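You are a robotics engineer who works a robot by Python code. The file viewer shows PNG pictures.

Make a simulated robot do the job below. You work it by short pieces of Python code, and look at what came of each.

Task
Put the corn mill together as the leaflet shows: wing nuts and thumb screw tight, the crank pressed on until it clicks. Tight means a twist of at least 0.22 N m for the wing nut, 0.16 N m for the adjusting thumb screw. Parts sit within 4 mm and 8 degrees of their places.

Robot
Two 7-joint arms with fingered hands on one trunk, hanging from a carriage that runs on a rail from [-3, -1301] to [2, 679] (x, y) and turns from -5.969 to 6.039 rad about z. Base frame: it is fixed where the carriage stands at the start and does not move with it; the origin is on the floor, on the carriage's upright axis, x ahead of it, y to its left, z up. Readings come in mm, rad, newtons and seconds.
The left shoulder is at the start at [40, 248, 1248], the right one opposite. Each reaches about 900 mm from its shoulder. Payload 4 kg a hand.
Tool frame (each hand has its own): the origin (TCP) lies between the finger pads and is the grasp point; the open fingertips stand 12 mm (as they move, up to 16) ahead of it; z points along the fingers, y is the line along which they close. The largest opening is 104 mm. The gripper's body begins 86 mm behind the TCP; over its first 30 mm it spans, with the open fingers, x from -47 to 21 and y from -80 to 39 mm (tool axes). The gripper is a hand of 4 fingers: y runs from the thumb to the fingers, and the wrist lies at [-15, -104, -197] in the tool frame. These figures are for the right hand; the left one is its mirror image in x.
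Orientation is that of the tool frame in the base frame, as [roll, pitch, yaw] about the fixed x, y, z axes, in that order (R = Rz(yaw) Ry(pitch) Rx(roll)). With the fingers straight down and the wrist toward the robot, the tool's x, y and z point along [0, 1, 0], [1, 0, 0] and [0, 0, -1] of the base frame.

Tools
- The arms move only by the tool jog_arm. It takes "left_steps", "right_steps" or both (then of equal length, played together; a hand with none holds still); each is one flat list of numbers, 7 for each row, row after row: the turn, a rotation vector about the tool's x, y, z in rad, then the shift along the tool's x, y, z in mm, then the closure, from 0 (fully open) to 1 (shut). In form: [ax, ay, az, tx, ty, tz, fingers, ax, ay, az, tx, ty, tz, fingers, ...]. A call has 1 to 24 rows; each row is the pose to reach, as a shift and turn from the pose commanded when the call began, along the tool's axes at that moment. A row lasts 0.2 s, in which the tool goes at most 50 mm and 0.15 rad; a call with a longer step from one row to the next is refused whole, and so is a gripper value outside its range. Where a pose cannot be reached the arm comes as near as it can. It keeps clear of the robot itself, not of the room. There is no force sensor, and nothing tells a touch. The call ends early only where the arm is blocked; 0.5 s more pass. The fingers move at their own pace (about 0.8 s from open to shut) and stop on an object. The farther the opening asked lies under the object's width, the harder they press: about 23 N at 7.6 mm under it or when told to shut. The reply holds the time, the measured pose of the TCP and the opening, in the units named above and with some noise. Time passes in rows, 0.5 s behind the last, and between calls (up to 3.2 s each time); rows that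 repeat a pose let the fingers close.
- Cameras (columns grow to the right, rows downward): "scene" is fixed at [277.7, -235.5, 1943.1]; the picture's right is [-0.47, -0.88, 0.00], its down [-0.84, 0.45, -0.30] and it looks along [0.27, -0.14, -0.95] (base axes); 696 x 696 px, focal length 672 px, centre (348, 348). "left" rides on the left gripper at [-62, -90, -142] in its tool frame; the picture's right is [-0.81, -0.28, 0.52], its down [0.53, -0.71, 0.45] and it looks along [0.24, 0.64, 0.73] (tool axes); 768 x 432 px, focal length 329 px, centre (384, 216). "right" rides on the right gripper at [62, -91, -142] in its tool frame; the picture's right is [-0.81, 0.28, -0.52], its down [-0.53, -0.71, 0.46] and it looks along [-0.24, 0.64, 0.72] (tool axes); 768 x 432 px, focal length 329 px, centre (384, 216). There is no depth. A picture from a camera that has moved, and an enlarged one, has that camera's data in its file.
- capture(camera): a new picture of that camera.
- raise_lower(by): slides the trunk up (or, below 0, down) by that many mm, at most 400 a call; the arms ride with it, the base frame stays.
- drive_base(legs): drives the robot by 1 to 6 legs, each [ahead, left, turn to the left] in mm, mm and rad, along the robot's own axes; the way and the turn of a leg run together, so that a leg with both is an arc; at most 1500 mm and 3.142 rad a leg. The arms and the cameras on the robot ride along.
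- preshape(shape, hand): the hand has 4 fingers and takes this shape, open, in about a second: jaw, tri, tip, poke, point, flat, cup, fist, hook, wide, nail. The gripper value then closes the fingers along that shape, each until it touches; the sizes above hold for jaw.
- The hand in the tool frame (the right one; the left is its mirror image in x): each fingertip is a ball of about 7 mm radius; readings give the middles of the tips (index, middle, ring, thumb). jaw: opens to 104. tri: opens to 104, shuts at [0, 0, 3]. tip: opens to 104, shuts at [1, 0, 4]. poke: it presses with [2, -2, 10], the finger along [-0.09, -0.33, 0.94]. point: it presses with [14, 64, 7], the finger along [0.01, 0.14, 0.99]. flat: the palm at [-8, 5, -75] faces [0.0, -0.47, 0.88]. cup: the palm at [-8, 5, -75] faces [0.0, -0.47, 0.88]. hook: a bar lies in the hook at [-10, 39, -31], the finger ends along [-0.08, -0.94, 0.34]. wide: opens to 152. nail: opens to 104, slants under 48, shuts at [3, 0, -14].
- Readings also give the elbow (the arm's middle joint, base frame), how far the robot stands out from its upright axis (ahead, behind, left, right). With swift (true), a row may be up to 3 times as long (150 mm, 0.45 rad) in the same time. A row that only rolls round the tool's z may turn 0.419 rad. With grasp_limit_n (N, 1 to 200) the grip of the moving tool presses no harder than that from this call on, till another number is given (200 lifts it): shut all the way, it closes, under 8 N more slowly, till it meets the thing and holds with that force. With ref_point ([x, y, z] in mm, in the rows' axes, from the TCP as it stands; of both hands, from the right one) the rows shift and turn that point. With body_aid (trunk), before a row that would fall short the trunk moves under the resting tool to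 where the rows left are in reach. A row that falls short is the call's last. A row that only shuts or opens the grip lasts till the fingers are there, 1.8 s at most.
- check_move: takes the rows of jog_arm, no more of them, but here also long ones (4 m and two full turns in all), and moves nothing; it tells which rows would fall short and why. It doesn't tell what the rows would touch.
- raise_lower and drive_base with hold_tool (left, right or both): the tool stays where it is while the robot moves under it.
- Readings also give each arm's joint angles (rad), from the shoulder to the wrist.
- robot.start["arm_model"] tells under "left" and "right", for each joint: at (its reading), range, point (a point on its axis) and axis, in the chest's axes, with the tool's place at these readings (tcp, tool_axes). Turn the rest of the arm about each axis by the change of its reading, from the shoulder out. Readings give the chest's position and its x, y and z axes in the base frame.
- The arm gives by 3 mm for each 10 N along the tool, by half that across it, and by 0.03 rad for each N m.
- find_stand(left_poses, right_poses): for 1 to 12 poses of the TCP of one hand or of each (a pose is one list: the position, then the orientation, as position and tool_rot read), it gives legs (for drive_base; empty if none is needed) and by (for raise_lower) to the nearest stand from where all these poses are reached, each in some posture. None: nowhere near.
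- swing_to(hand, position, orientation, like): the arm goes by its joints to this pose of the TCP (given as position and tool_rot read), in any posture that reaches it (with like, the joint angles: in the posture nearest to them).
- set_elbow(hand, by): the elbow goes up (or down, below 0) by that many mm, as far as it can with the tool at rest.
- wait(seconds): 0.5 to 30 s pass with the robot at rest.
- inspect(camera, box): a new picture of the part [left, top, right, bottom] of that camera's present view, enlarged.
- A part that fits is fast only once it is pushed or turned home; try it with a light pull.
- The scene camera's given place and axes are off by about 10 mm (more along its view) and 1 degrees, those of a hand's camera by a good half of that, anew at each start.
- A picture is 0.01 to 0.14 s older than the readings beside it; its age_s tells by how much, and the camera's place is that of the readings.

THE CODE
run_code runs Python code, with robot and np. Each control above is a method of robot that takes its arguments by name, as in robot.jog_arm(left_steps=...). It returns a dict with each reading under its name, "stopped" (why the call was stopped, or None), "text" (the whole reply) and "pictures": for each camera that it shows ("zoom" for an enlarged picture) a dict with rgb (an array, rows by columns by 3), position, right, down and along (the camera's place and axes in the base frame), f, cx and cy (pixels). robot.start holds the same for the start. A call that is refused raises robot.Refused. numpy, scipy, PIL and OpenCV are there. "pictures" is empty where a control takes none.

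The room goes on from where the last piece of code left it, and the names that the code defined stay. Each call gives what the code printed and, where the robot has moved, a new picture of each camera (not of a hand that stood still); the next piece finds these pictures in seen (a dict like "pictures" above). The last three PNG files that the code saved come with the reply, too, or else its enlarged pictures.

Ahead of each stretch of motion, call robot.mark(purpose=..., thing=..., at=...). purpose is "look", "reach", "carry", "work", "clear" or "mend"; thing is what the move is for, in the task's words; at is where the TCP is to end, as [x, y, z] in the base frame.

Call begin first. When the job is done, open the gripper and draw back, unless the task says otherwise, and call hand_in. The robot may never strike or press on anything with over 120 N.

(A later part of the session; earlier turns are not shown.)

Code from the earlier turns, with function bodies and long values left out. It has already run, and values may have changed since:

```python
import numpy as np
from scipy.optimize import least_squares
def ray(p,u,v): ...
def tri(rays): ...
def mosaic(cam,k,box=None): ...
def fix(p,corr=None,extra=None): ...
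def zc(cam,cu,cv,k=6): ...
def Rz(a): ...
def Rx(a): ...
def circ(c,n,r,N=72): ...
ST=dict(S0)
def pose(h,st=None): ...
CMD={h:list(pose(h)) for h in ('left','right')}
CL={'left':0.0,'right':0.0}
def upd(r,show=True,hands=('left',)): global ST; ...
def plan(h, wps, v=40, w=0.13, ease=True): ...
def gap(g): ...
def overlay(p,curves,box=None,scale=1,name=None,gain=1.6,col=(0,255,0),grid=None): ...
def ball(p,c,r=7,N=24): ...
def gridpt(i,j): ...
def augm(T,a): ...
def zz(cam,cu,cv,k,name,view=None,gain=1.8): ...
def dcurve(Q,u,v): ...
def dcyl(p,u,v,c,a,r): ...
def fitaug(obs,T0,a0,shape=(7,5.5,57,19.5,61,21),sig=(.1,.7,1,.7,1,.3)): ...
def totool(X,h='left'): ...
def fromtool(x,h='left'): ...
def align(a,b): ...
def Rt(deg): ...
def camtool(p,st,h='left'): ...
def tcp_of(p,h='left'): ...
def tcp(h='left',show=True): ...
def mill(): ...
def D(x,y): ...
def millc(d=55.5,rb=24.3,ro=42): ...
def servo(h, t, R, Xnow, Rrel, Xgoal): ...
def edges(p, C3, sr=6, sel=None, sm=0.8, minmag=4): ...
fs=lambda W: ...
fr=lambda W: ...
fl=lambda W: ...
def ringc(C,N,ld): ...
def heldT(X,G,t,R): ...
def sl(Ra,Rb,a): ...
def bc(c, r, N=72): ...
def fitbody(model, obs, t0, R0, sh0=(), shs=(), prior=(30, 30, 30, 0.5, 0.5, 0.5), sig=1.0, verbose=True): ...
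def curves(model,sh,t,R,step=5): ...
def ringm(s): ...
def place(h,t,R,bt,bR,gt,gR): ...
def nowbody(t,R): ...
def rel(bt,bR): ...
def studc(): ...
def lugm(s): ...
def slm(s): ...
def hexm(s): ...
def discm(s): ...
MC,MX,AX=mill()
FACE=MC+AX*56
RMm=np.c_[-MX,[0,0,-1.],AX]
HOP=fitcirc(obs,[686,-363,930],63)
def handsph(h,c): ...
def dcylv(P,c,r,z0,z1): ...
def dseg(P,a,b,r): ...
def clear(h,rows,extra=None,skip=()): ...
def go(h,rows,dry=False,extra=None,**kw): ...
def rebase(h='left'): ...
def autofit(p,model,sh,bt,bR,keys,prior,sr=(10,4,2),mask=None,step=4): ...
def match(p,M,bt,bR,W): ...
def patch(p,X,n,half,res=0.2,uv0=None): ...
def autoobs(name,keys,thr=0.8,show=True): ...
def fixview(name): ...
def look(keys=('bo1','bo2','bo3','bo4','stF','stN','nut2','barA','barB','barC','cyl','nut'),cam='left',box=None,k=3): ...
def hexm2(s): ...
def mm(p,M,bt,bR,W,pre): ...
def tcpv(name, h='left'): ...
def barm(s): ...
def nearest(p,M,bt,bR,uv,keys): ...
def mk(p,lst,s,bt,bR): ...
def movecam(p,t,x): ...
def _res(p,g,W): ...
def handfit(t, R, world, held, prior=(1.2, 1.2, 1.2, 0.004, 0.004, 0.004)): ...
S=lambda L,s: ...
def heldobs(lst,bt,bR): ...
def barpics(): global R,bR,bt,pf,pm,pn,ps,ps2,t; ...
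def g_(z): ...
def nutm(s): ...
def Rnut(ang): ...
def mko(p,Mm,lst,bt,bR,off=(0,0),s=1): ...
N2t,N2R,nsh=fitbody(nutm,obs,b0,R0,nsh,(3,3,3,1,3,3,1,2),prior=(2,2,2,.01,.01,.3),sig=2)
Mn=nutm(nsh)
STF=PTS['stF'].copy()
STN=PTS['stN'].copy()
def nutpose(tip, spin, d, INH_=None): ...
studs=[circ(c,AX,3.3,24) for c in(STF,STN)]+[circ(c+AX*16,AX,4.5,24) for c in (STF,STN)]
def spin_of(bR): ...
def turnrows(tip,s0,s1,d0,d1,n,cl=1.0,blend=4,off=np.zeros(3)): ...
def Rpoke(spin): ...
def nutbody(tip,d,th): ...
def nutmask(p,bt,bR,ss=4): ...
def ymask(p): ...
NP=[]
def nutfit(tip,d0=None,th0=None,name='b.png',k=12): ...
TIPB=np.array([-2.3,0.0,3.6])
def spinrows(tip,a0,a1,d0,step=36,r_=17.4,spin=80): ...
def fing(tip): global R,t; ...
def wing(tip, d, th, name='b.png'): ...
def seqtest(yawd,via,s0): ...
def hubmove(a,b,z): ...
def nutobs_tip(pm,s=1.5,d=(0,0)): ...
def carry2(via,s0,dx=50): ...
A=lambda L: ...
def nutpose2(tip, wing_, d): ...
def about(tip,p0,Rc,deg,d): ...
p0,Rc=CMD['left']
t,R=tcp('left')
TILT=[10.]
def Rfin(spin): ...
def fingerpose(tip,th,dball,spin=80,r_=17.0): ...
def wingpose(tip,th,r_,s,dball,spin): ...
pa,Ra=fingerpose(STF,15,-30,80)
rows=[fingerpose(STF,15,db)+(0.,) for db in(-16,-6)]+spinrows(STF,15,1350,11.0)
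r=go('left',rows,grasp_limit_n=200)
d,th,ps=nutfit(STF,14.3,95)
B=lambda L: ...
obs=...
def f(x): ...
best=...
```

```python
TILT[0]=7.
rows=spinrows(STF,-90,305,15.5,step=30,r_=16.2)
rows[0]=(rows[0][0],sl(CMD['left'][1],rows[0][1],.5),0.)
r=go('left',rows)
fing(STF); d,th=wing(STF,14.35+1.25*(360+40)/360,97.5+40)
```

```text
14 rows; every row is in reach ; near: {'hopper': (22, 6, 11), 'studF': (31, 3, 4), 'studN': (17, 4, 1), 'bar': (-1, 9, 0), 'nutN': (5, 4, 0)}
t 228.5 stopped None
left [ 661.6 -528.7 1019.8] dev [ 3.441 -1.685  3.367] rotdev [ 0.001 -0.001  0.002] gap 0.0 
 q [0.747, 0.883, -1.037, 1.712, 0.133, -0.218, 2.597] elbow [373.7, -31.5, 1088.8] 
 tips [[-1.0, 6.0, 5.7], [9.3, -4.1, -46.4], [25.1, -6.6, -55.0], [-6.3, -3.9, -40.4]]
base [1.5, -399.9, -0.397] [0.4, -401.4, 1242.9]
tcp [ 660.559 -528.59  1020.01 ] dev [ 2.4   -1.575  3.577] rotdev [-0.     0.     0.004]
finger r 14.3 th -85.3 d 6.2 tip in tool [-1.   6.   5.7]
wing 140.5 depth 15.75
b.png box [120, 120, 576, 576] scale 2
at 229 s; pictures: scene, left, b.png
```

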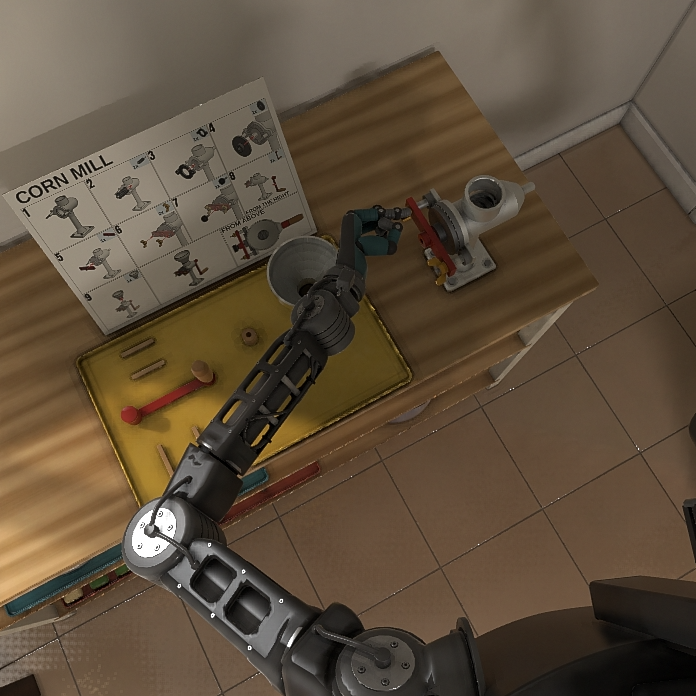

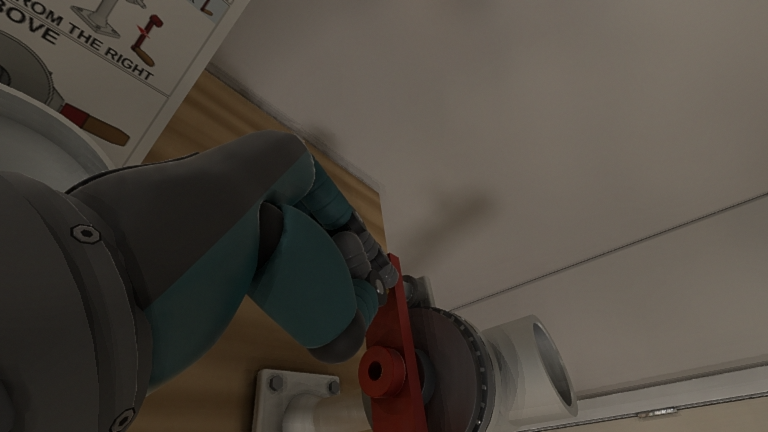

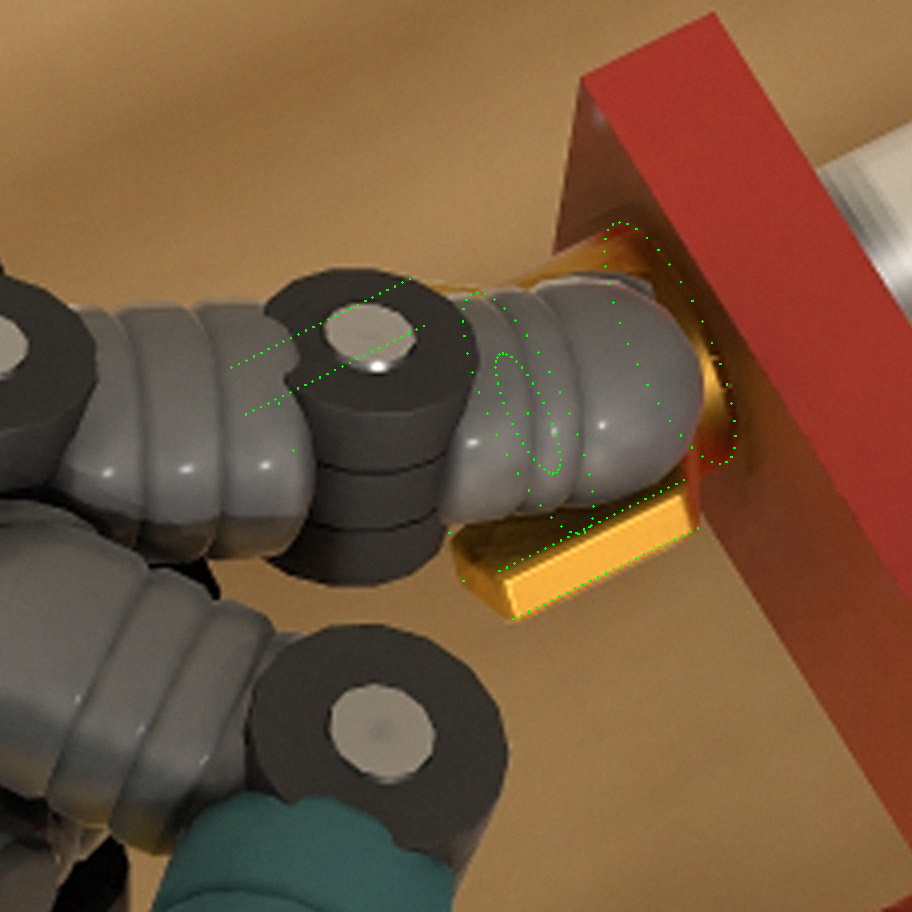

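```python
TILT[0]=8.
rows=[wingpose(STF,a,16.5,-8,2.0,sp)+(0.,) for a,sp in((-15,84),(0,88),(12,92))]
r=go('left',rows)
fing(STF); d,th=wing(STF,15.75+1.25*40/360,180)
```

```text
3 rows; every row is in reach ; near: {'studF': (30, 3, 5), 'studN': (15, 3, 1), 'bar': (0, 3, 0), 'nutN': (2, 3, 0)}
t 230.4 stopped None
left [ 650.2 -529.6 1008.9] dev [ 0.07  -3.516  1.308] rotdev [ 0.     0.001 -0.003] gap 0.0 
 q [0.543, 0.798, -0.829, 1.691, -0.117, -0.12, 2.503] elbow [344.2, -38.9, 1044.0] 
 tips [[-2.2, 1.7, 3.6], [9.3, -4.1, -46.4], [25.1, -6.6, -55.0], [-6.3, -3.9, -40.4]]
base [1.5, -399.9, -0.397] [-0.1, -401.3, 1243.0]
tcp [ 649.233 -528.189 1008.269] dev [-0.897 -2.104  0.677] rotdev [ 0.    -0.    -0.001]
finger r 17.7 th -16.5 d 4.1 tip in tool [-2.2  1.7  3.6]
wing 194.0 depth 15.94
b.png box [120, 120, 576, 576] scale 2
at 230 s; pictures: scene, left, b.png
```

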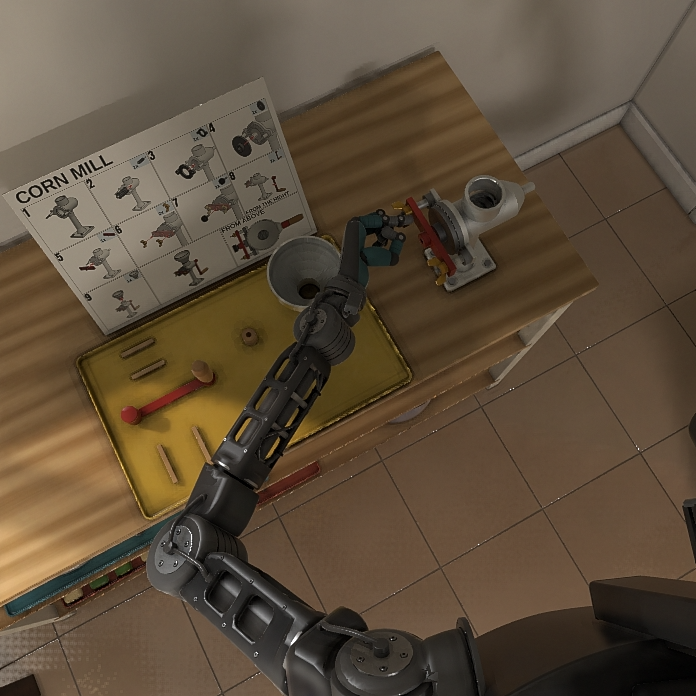

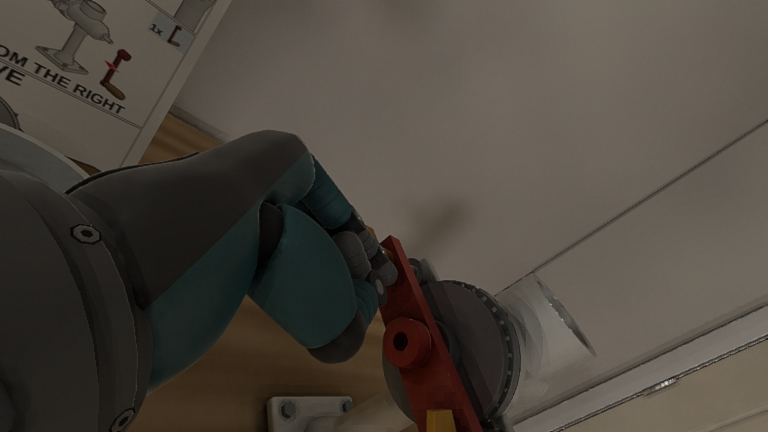

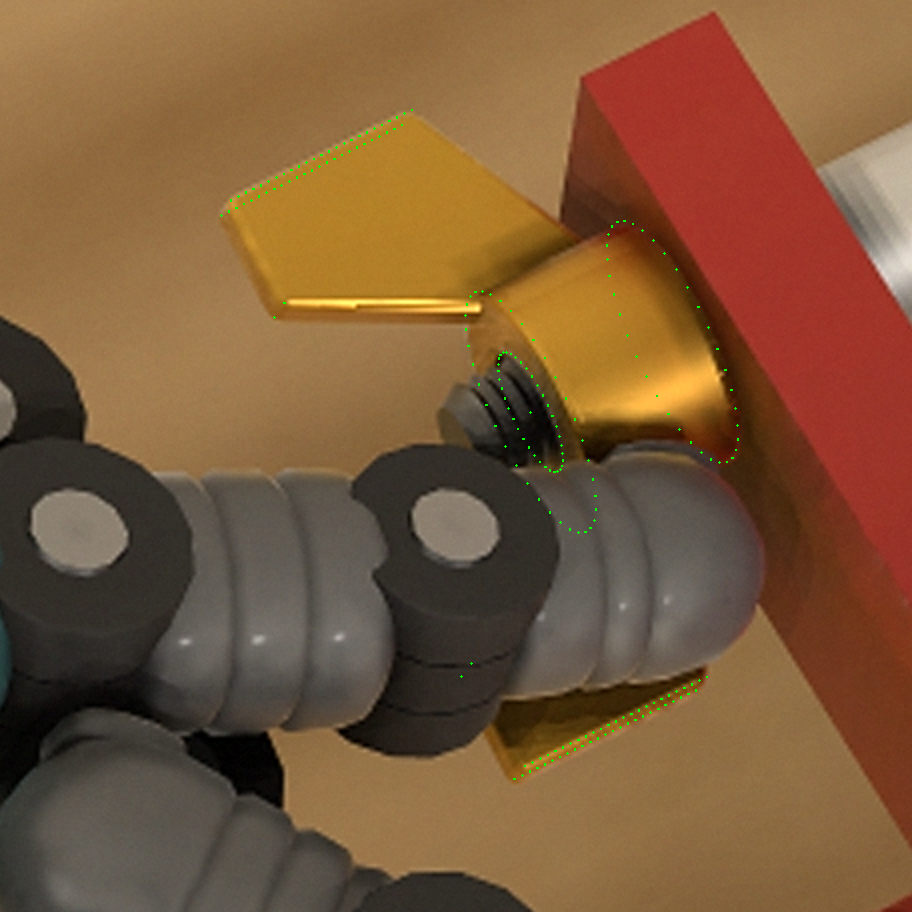

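```python
TILT[0]=10.
rows=[wingpose(STF,a,17,s,2.0,sp)+(0.,) for a,s,sp in((18,-5,96),(22,-2,100),(24,1,102))]
print(clear('left',[(a,b,0.95) for a,b,c in rows],skip=('studF','table')))
r=go('left',rows)
fing(STF); d,th=wing(STF,15.94+1.25*15/360,209)
nn=RMm@np.array([np.cos(np.radians(114)),np.sin(np.radians(114)),0]); print('arm gives along push',(t-CMD['left'][0])@nn,(pose('left')[0]-CMD['left'][0])@nn)
```

```text
{'hopper': (26, 3, 12), 'bar': (-2, 3, 4)}
3 rows; every row is in reach ; near: {'hopper': (26, 3, 12), 'studF': (30, 1, 4), 'studN': (17, 1, 1), 'bar': (3, 1, 0), 'nutN': (4, 1, 0)}
t 231.2 stopped None
left [ 652.7 -528.7 1001. ] dev [-0.507 -2.658  5.446] rotdev [-0.008 -0.004 -0.008] gap 0.0 
 q [0.456, 0.716, -0.707, 1.628, -0.257, 0.005, 2.382] elbow [329.8, -56.0, 1022.5] 
 tips [[-2.3, 1.1, 3.0], [9.3, -4.1, -46.4], [25.1, -6.6, -55.0], [-6.3, -3.9, -40.4]]
base [1.5, -399.9, -0.397] [-0.1, -401.5, 1243.2]
tcp [ 652.409 -528.965 1002.19 ] dev [-0.799 -2.923  6.637] rotdev [-0.01  -0.001 -0.009]
finger r 14.9 th 3.2 d 4.4 tip in tool [-2.3  1.1  3. ]
wing 221.0 depth 16.03
b.png box [120, 120, 576, 576] scale 2
arm gives along push -6.384235584209729 -5.178726407438208
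at 231 s; pictures: scene, left, b.png
```

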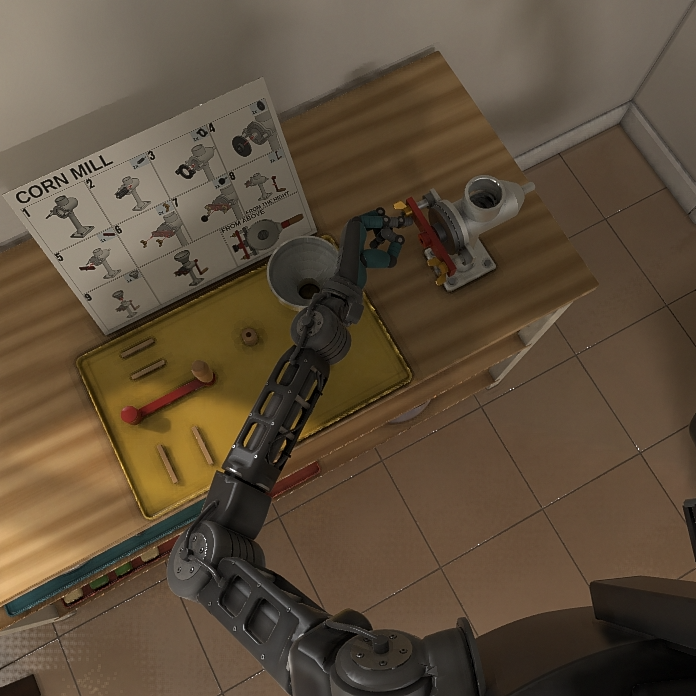

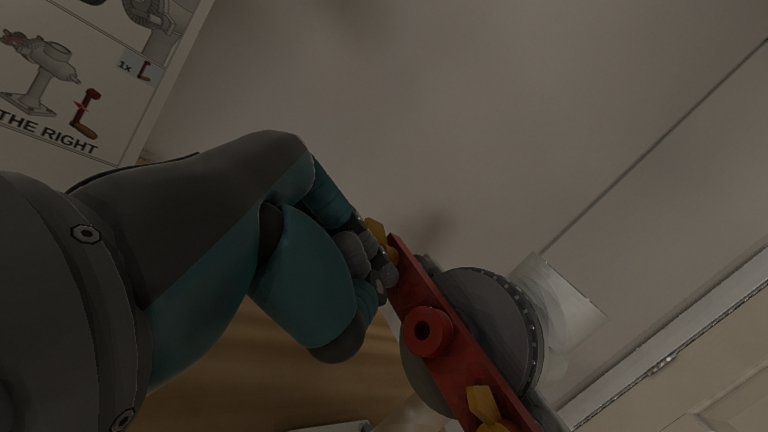

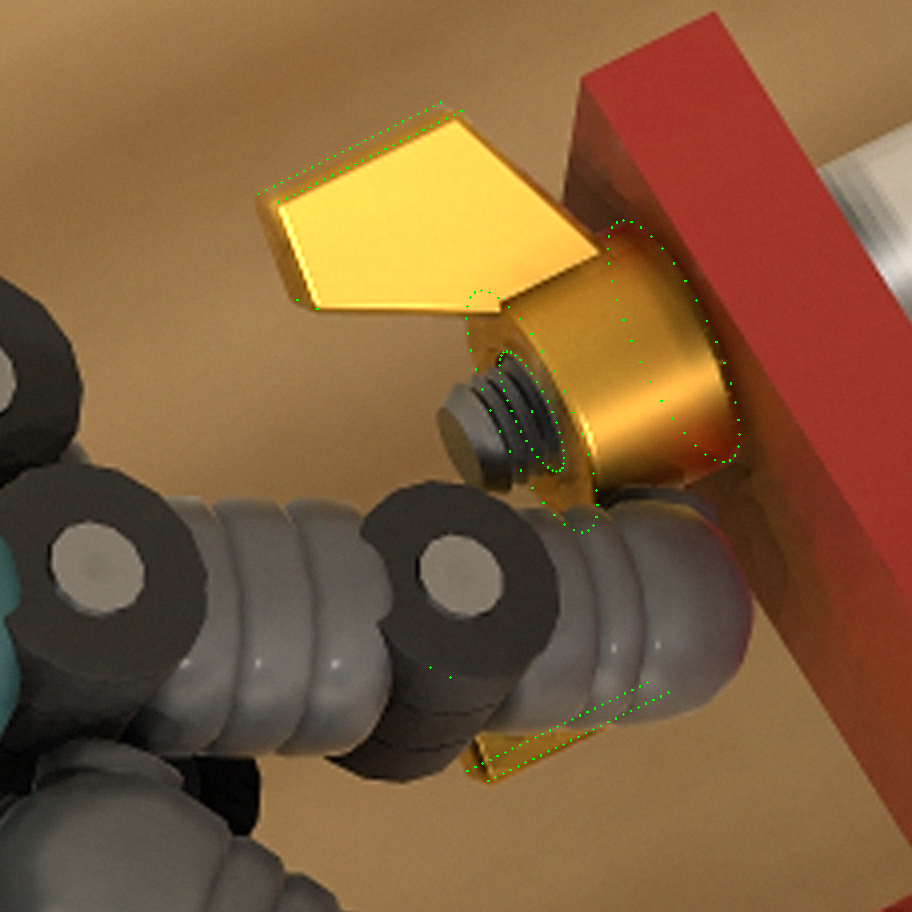

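```python
TILT[0]=13.
rows=[wingpose(STF,40,r_,s,2.0,sp)+(0.,) for r_,s,sp in((19,-4,107),(19,-1,111),(18.5,2,113))]
print(clear('left',[(a,b,0.95) for a,b,c in rows],skip=('studF','table')))
r=go('left',rows)
fing(STF); d,th=wing(STF,16.03,221)
nn=RMm@np.array([np.cos(np.radians(th-90)),np.sin(np.radians(th-90)),0]); print('arm gives along push',(t-CMD['left'][0])@nn,(pose('left')[0]-CMD['left'][0])@nn)
```

```text
{'hopper': (15, 3, 13), 'bar': (-2, 3, 4)}
3 rows; every row is in reach ; near: {'hopper': (15, 3, 13), 'studF': (28, 1, 4), 'studN': (29, 1, 1), 'bar': (17, 1, 0), 'nutN': (17, 1, 0)}
t 232.3 stopped None
left [ 652.  -528.5  998.3] dev [-3.865 -2.498  8.005] rotdev [-0.014 -0.005 -0.011] gap 0.0 
 q [0.419, 0.653, -0.625, 1.567, -0.358, 0.14, 2.241] elbow [322.2, -67.2, 1010.0] 
 tips [[-2.3, 1.1, 3.0], [9.3, -4.1, -46.4], [25.1, -6.6, -55.0], [-6.3, -3.9, -40.4]]
base [1.5, -399.9, -0.397] [-0.4, -400.7, 1244.5]
tcp [ 651.949 -528.577  999.762] dev [-3.916 -2.575  9.467] rotdev [-0.014 -0.004 -0.012]
finger r 16.2 th 12.0 d 4.1 tip in tool [-2.3  1.1  3. ]
wing 234.0 depth 16.08
b.png box [120, 120, 576, 576] scale 2
arm gives along push -8.726707586683895 -7.8261905331685195
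at 232 s; pictures: scene, left, b.png
```

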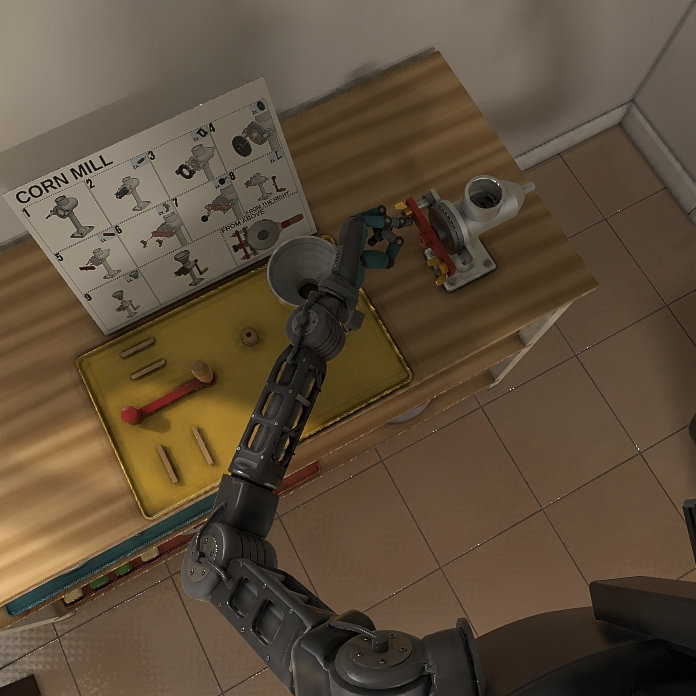

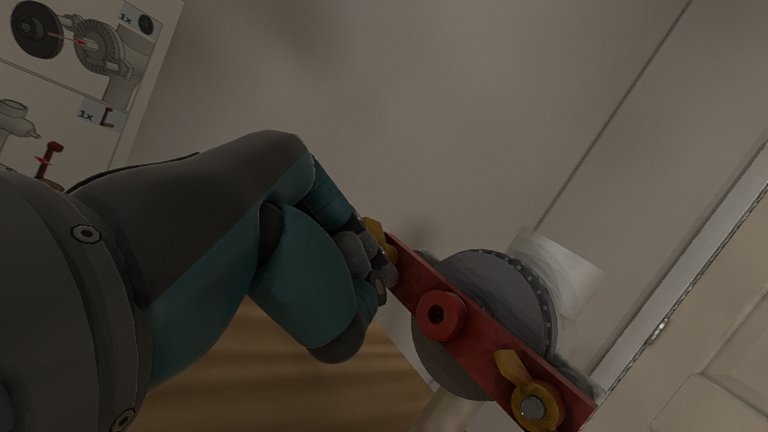

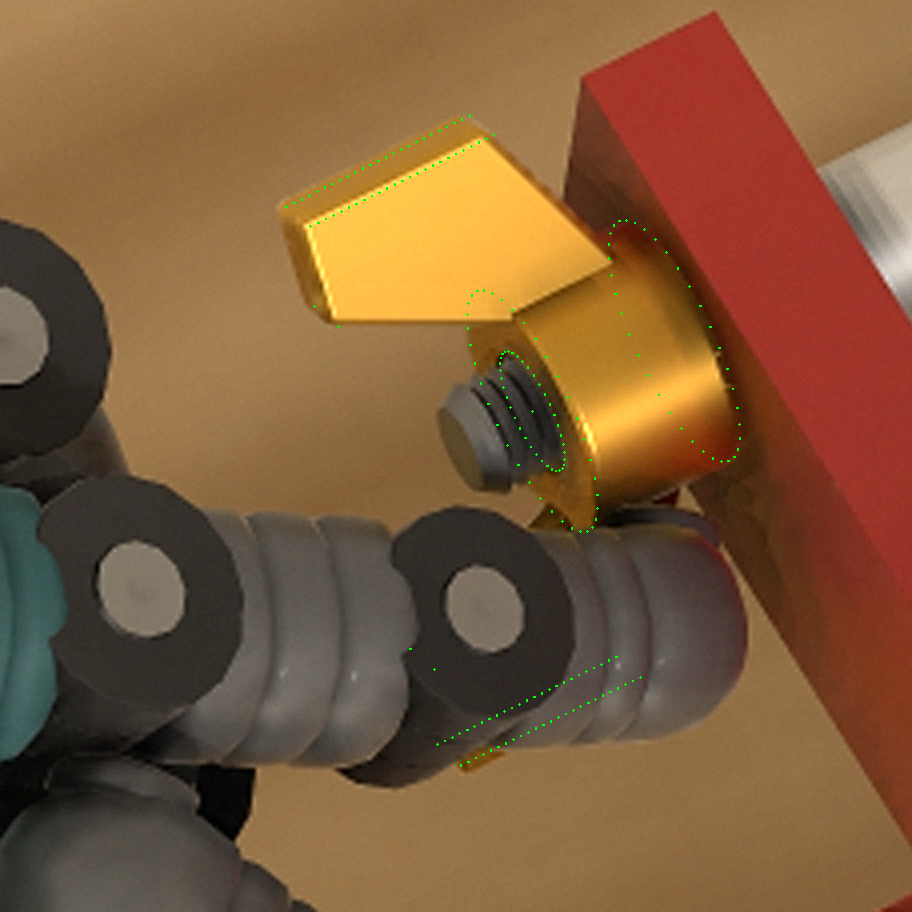

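```python
fb=t+R@np.array(ST['left_fingertips'][0]); nb=nutbody(STF,16.08,233.5); nb1=nutbody(STN,16.06,209)
pm=fix(mosaic('left',3,[330,190,600,432])); print(pm['org'])
cv_=curves(nutm,nsh,*nb)+curves(nutm,nsh,*nb1)+[ball(pm,fb,7)]+studs[:2]+[circ(FACE-50*AX+[0,0,-1],AX,11.7,48)]
u0,v0=(np.array([340,200])-pm['org'])*3
overlay(pm,cv_,[u0,v0,u0+780,v0+696],1.4,'a.png',gain=2)
pz=fix(zc('left',385,262,8)); overlay(pz,curves(nutm,nsh,*nb)+[ball(pz,fb,7)],[0,0,768,432],1.5,'c.png',gain=2.2)
ph=fix(zc('scene',345,255,4)); overlay(ph,[circ(HOP[0],(0,0,1),63.5,72),ball(ph,fb,7)],[0,0,696,696],1.4,'b.png')
```

```text
(256, 144)
a.png box [252, 168, 1032, 864] scale 1.4
c.png box [0, 0, 768, 432] scale 1.5
b.png box [0, 0, 696, 696] scale 1.4
at 232 s; pictures: a.png, c.png, b.png
```

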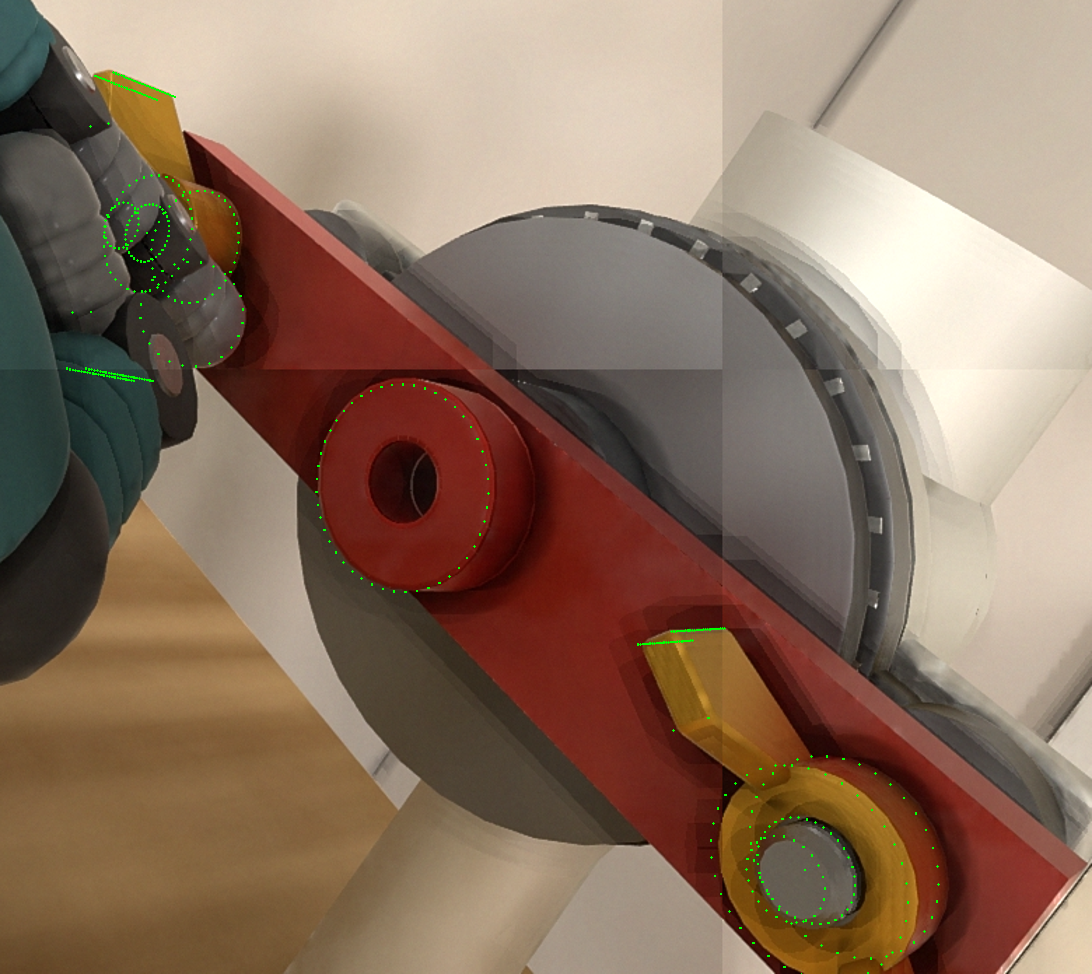

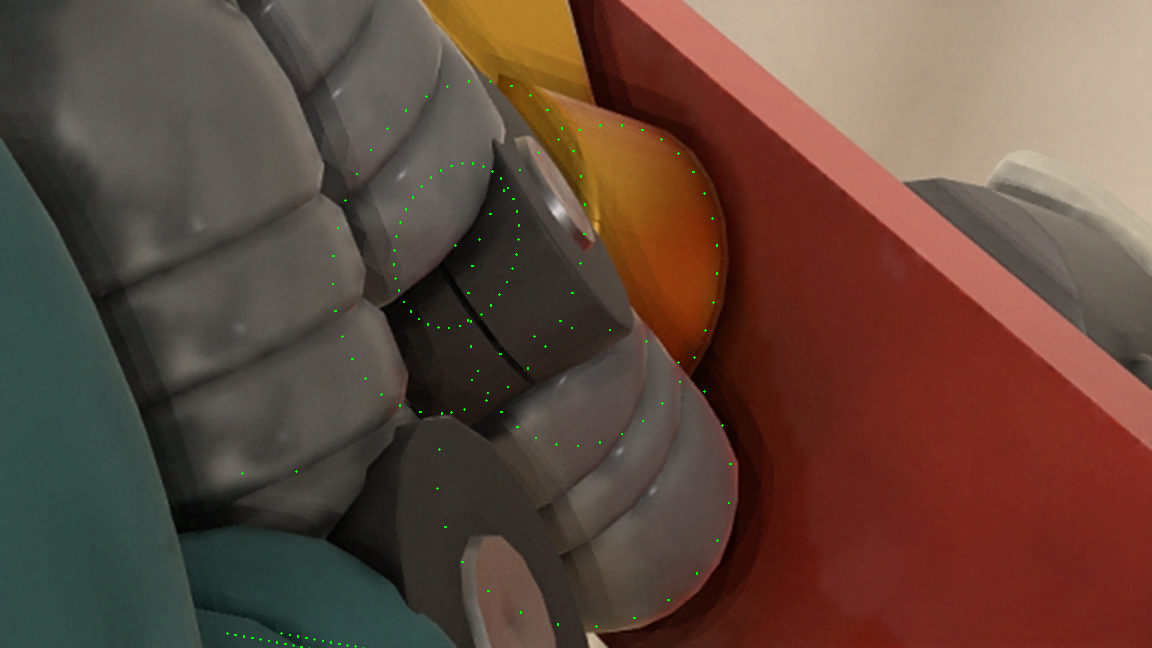

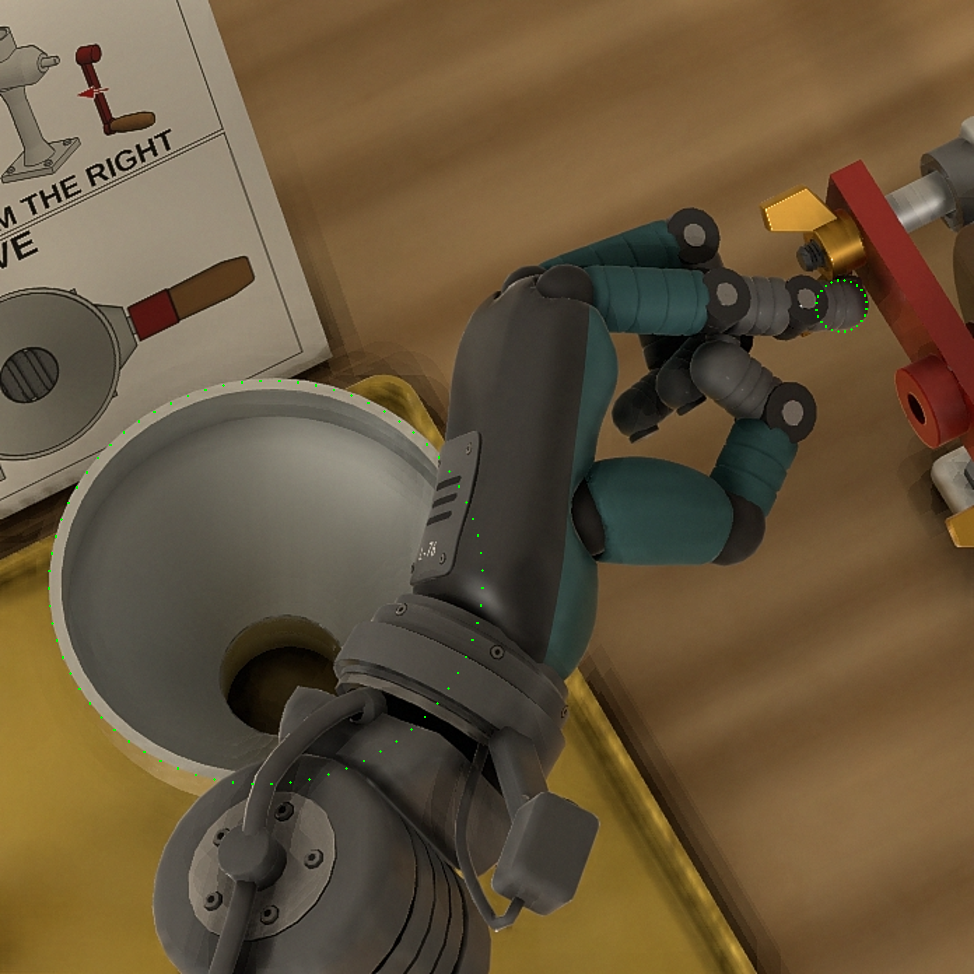

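```python
psn=NP[-1]
K,e=tri([ray(psn,362.5,424),ray(pz,370.7,128)]); print(K,e,'tool',R.T@(K-t),'mill',(K-STF)@RMm)
print('ball',(fb-STF)@RMm,'tool x in mill',R[:,0]@RMm,'y',R[:,1]@RMm)
for hw in (14,16,18):
    c=K+R[:,0]*hw; P=(circ(c,R[:,0],7.5,24)-STF)@RMm; a=np.radians(53.5)
    W_=np.c_[P[:,0]*np.cos(a)+P[:,1]*np.sin(a),-P[:,0]*np.sin(a)+P[:,1]*np.cos(a),P[:,2]]
    print(hw,'face centre',(c-STF)@RMm); print(np.round(W_[::2],1).tolist())
```

```text
[ 653.299 -520.93  1014.37 ] [np.float64(0.018345333802906223), np.float64(0.01834533380297265)] tool [-11.147   6.127 -10.579] mill [14.57  -9.398 -7.048]
ball [15.832  3.355  4.074] tool x in mill [-0.396  0.898 -0.19 ] y [-0.918 -0.385  0.094]
14 face centre [ 9.024  3.18  -9.704]
[[3.8, -1.8, -4.5], [6.9, -3.2, -2.6], [10.2, -5.1, -2.6], [13.0, -7.1, -4.5], [14.4, -8.6, -7.7], [14.1, -9.3, -11.6], [12.1, -8.9, -14.9], [9.0, -7.5, -16.8], [5.6, -5.6, -16.8], [2.9, -3.6, -15.0], [1.5, -2.1, -11.7], [1.8, -1.5, -7.9]]
16 face centre [  8.232   4.976 -10.084]
[[4.7, -0.1, -4.9], [7.8, -1.5, -3.0], [11.2, -3.4, -3.0], [14.0, -5.4, -4.8], [15.4, -6.9, -8.1], [15.0, -7.6, -11.9], [13.0, -7.2, -15.2], [10.0, -5.8, -17.2], [6.6, -3.9, -17.2], [3.8, -1.9, -15.3], [2.4, -0.4, -12.0], [2.8, 0.3, -8.2]]
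18 face centre [  7.44    6.773 -10.463]
[[5.7, 1.6, -5.3], [8.8, 0.2, -3.4], [12.2, -1.7, -3.3], [14.9, -3.7, -5.2], [16.3, -5.2, -8.5], [16.0, -5.9, -12.3], [14.0, -5.5, -15.6], [10.9, -4.1, -17.6], [7.6, -2.2, -17.6], [4.8, -0.2, -15.7], [3.4, 1.3, -12.4], [3.7, 2.0, -8.6]]
at 232 s; pictures: none, as the robot has not moved
```

```python
def knuckle_gap(p_,R_,tip,th,dn=16.08):
    c=np.array([-2.8,6.1,-10.6]); P=np.vstack([circ(c+[s,0,0],[1,0,0],r_,24) for s in(-8.6,0,8.6) for r_ in(8.6,4)])
    P=(p_+P@R_.T-tip)@RMm; a=np.radians(th); u=P[:,0]*np.cos(a)+P[:,1]*np.sin(a); s=-P[:,0]*np.sin(a)+P[:,1]*np.cos(a); h=dn-P[:,2]
    au=np.abs(u); du=np.maximum(np.maximum(au-20.7,(7+(h-10.6)*0.52-au)*0.88),h-22.3)
    return np.min(np.hypot(np.clip(du,0,None),np.clip(np.abs(s)-1.8,0,None)))
n_=RMm@np.array([np.cos(np.radians(143.5)),np.sin(np.radians(143.5)),0])
res=[]
for sp in (115,120,125,130,135,143):
  for tl in (10,15,20,25,30):
    for yw in (-20,-10,0,10):
        R_=Rz(np.radians(yw))@Rx(np.radians(tl))@RMm@Rz(np.radians(sp))
        a=np.radians(53.5); c=STF+RMm@np.array([16.5*np.cos(a)+6.5*np.sin(a),16.5*np.sin(a)-6.5*np.cos(a),-0.5]); p_=c-R_@TIPB
        cl_=clear('left',[(p_+n_*4,R_,0.95)],skip=('studF','table','bar'))
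        m=min([v[0] for v in cl_.values()]+[35])
        res.append((round(np.degrees(np.arccos(R_[:,0]@n_))),m,round(knuckle_gap(p_,R_,STF,53.5),1),sp,tl,yw))
for x in sorted([x for x in res if x[1]>=8])[:14]: print(x)
```

```text
(4, 13, np.float64(0.8), 135, 25, -20)
(5, 25, np.float64(1.8), 143, 30, -20)
(5, 32, np.float64(1.3), 135, 30, -20)
(9, 18, np.float64(0.4), 130, 25, -20)
(10, 26, np.float64(2.1), 143, 30, -10)
(10, 35, np.float64(1.0), 130, 30, -20)
(11, 14, np.float64(1.0), 135, 25, -10)
(13, 33, np.float64(1.5), 135, 30, -10)
(14, 24, np.float64(0.0), 125, 25, -20)
(15, 13, np.float64(1.7), 143, 25, 0)
(15, 20, np.float64(1.1), 130, 25, -10)
(15, 35, np.float64(0.6), 125, 30, -20)
(17, 35, np.float64(1.2), 130, 30, -10)
(18, 9, np.float64(0.3), 125, 20, -10)
at 232 s; pictures: none, as the robot has not moved
```

```python
Rq=Rz(np.radians(-8))@Rx(np.radians(27))@RMm@Rz(np.radians(135))
def wp2(th,r_,s,db,R_):
    a=np.radians(th); c=STF+RMm@np.array([r_*np.cos(a)-s*np.sin(a),r_*np.sin(a)+s*np.cos(a),db]); return c-R_@TIPB,R_
Rc=CMD['left'][1]
rows=[wp2(53.5,18,-11,1,sl(Rc,Rq,.1)),wp2(53.5,18.5,-14,-1,sl(Rc,Rq,.38)),wp2(53.5,18,-14,-2,sl(Rc,Rq,.66)),wp2(53.5,17.5,-13,-2,sl(Rc,Rq,.9)),wp2(53.5,17,-12,-1.5,Rq)]
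rows=[x+(0.,) for x in rows]
print(clear('left',[(a,b,0.95) for a,b,c in rows],skip=('studF','table')))
r=go('left',rows)
fing(STF); d,th=wing(STF,16.08,233.5); tA=t.copy(); dA=t-CMD['left'][0]
f_=(t+R@np.array(ST['left_fingertips'][0])-STF)@RMm; a=np.radians(th-180); print('along wing',f_[0]*np.cos(a)+f_[1]*np.sin(a),'s',-f_[0]*np.sin(a)+f_[1]*np.cos(a))
```

```text
{'hopper': (22, 1, 13), 'bar': (-2, 5, 4)}
5 rows; every row is in reach ; near: {'hopper': (22, 1, 13), 'studF': (24, 4, 5), 'bar': (14, 4, 5), 'nutN': (23, 1, 0)}
t 233.9 stopped None
left [ 650.1 -523.6  998.8] dev [-0.164 -0.812  0.172] rotdev [-0.001  0.003 -0.003] gap 0.0 
 q [0.599, 0.721, -0.735, 1.431, -0.567, 0.466, 2.149] elbow [360.1, -63.7, 1044.6] 
 tips [[-2.9, 2.4, 3.0], [9.3, -4.1, -46.4], [25.1, -6.6, -55.0], [-6.3, -3.9, -40.4]]
base [1.5, -399.9, -0.397] [-0.5, -400.9, 1244.7]
tcp [ 649.402 -523.723  999.259] dev [-0.862 -0.935  0.632] rotdev [-0.002  0.003 -0.001]
finger r 19.8 th 10.9 d 0.0 tip in tool [-2.9  2.4  3. ]
wing 233.5 depth 16.08
b.png box [120, 120, 576, 576] scale 2
along wing 14.540579000539177 s -13.389882964770946
at 234 s; pictures: scene, left, b.png
```

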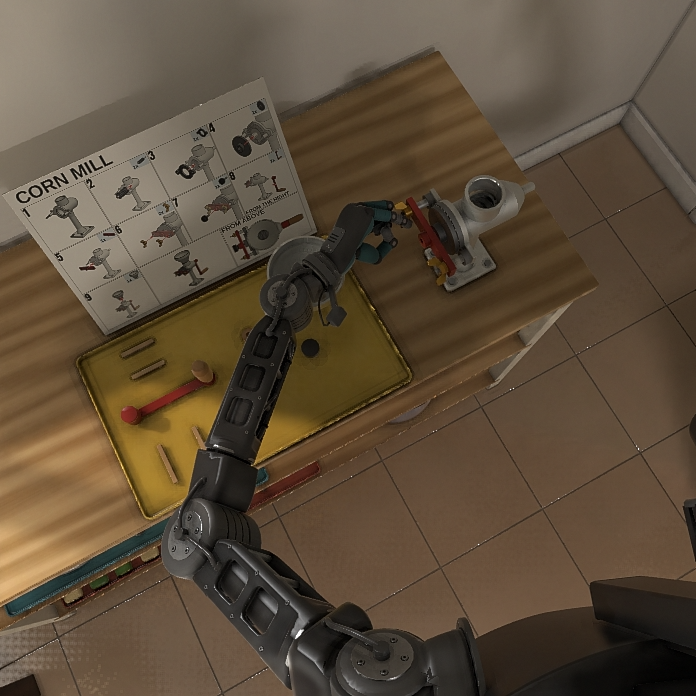

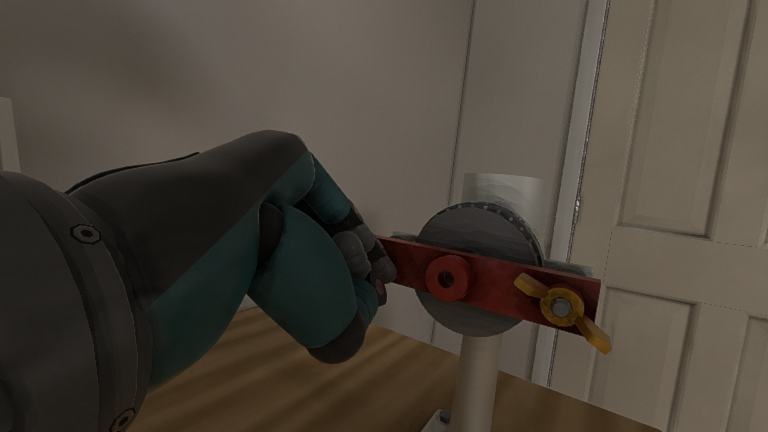

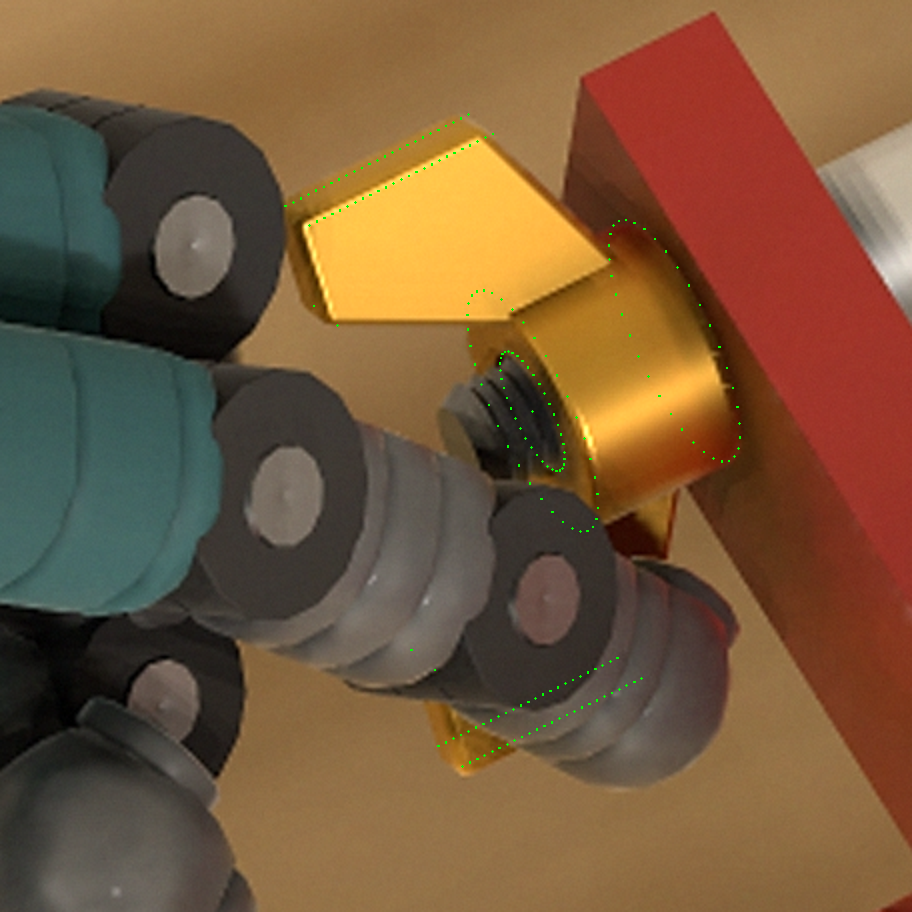

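```python
rows=[wp2(53.5,r_,s,-1.0,Rq)+(0.,) for r_,s in((19.3,-8),(19.3,-3),(18.8,1),(18.3,4.5))]
r=go('left',rows)
fing(STF); d,th=wing(STF,16.08,233.5)
f_=(t+R@np.array(ST['left_fingertips'][0])-STF)@RMm; a=np.radians(th-180); print('along wing',f_[0]*np.cos(a)+f_[1]*np.sin(a),'s',-f_[0]*np.sin(a)+f_[1]*np.cos(a))
print('arm gives',(t-CMD['left'][0]-dA)@n_,(t-CMD['left'][0]-dA))
```

```text
4 rows; every row is in reach ; near: {'hopper': (17, 4, 14), 'studF': (22, 1, 4), 'bar': (13, 1, 5)}
t 235.1 stopped None
left [ 656.7 -526.9  994.2] dev [-6.052 -3.576  6.432] rotdev [-0.01  -0.003 -0.018] gap 0.0 
 q [0.616, 0.686, -0.73, 1.363, -0.56, 0.518, 2.119] elbow [363.5, -77.8, 1041.2] 
 tips [[-3.1, -2.6, 1.9], [9.3, -4.1, -46.4], [25.1, -6.6, -55.0], [-6.0, -4.8, -41.0]]
base [1.5, -399.9, -0.397] [-2.2, -401.7, 1244.2]
tcp [ 656.863 -528.151  994.012] dev [-5.889 -4.827  6.244] rotdev [-0.011 -0.    -0.016]
finger r 19.1 th 37.0 d 1.4 tip in tool [-3.1 -2.6  1.9]
wing 243.5 depth 16.11
b.png box [120, 120, 576, 576] scale 2
along wing 17.089693650175583 s -8.524009121506124
arm gives -7.370178043253286 [-5.027 -3.892  5.612]
at 235 s; pictures: scene, left, b.png
```

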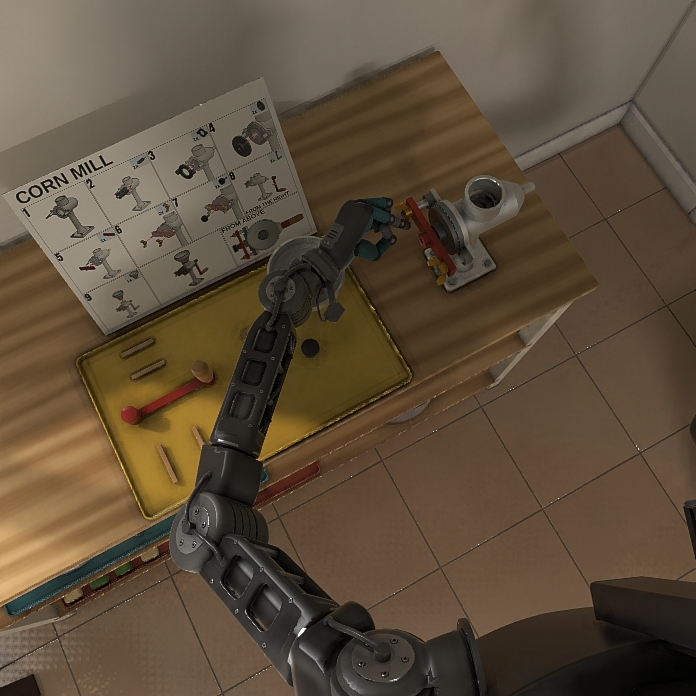

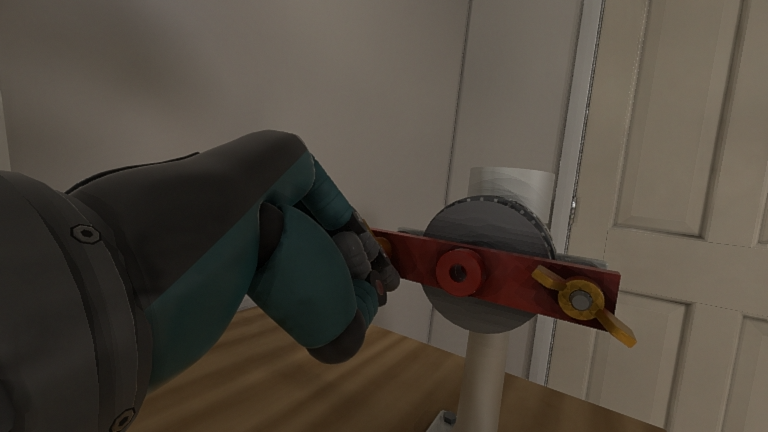

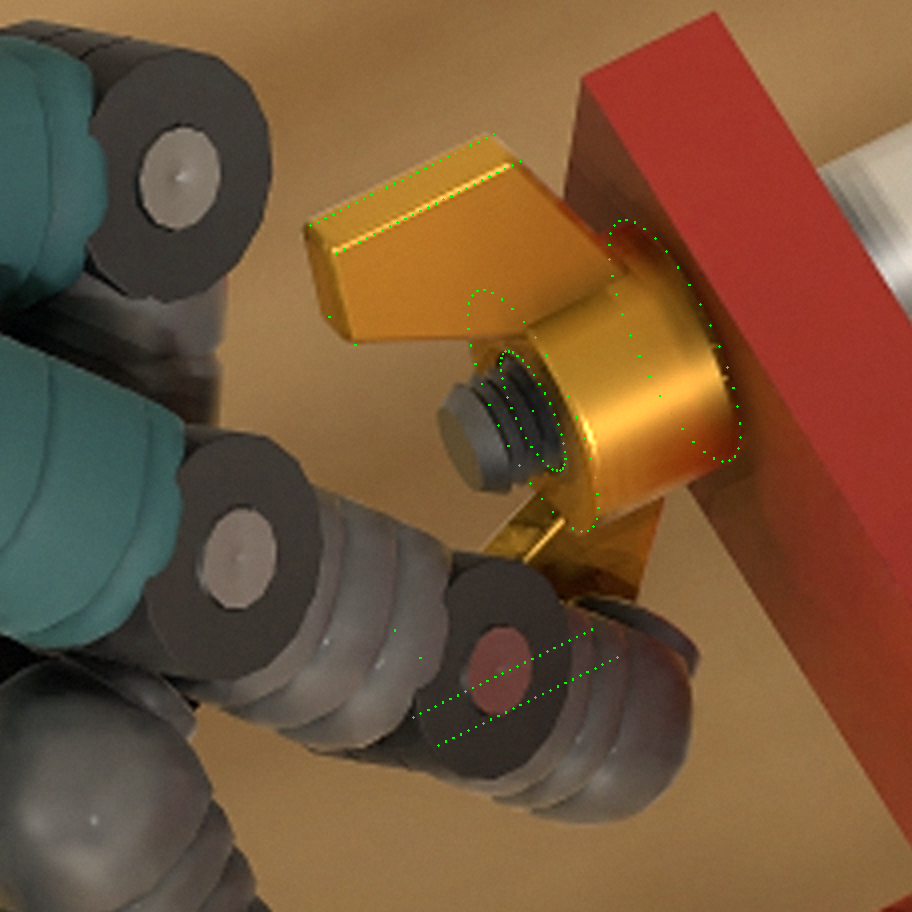

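```python
def wp3(tip,th,r_,s,db,R_):
    a=np.radians(th); c=tip+RMm@np.array([r_*np.cos(a)-s*np.sin(a),r_*np.sin(a)+s*np.cos(a),db]); return c-R_@TIPB,R_,0.
Rq1=Rx(np.radians(12))@RMm@Rz(np.radians(120))
pre=[wp3(STF,60,18,-8,-1,Rq),wp3(STF,60,18,-15,-4,Rq),wp3(STF,60,18,-17,-22,Rq)]
robot.mark(purpose='reach',thing='wing nut',at=[round(float(v),1) for v in wp3(STN,29,18,-13,-1,Rq1)[0]])
C0=CMD['left']; CMD['left']=list(pre[-1][:2])
mid=plan('left',[wp3(STN,29,18,-14,-24,Rq1)],v=40,w=0.14,ease=False); CMD['left']=C0
rows=pre+mid+[wp3(STN,29,18,-14,-10,Rq1),wp3(STN,29,18,-13,-1,Rq1)]
print(clear('left',[(a,b,0.95) for a,b,c in rows],skip=('studF','table')))
r=go('left',rows)
fing(STN); tA=t.copy(); dA=t-CMD['left'][0]
f_=(t+R@np.array(ST['left_fingertips'][0])-STN)@RMm; a=np.radians(29); print('along wing',f_[0]*np.cos(a)+f_[1]*np.sin(a),'s',-f_[0]*np.sin(a)+f_[1]*np.cos(a))
d,th=wing(STF,16.11,243.5,'c.png'); d,th=wing(STN,16.06,209)
```

```text
{'hopper': (24, 1, 14), 'studN': (-5, 9, 5), 'bar': (-3, 1, 4), 'nutN': (-14, 9, 5)}
9 rows; every row is in reach ; near: {'hopper': (24, 1, 14), 'studF': (12, 4, 5), 'studN': (29, 9, 5), 'bar': (9, 9, 5), 'nutN': (13, 9, 5)}
t 237.4 stopped None
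left [ 538.3 -524.4 1005.6] dev [-0.709 -1.692 -0.813] rotdev [ 0.002 -0.002 -0.003] gap 0.0 
 q [0.072, 0.632, -0.464, 1.927, -0.391, 0.059, 2.014] elbow [245.2, -39.0, 978.6] 
 tips [[-3.3, 0.4, 3.4], [9.3, -4.1, -46.4], [25.1, -6.6, -55.0], [-5.7, -3.3, -39.9]]
base [1.5, -399.9, -0.397] [-0.3, -400.0, 1243.9]
tcp [ 539.769 -524.353 1006.376] dev [ 0.76  -1.645 -0.036] rotdev [ 0.002 -0.001 -0.   ]
finger r 21.8 th -9.7 d 0.7 tip in tool [-3.3  0.4  3.4]
along wing 16.963878671381547 s -13.612332703328992
wing 242.5 depth 16.11
c.png box [120, 120, 576, 576] scale 2
wing 201.0 depth 16.03
b.png box [120, 120, 576, 576] scale 2
at 237 s; pictures: scene, left, c.png, b.png
```

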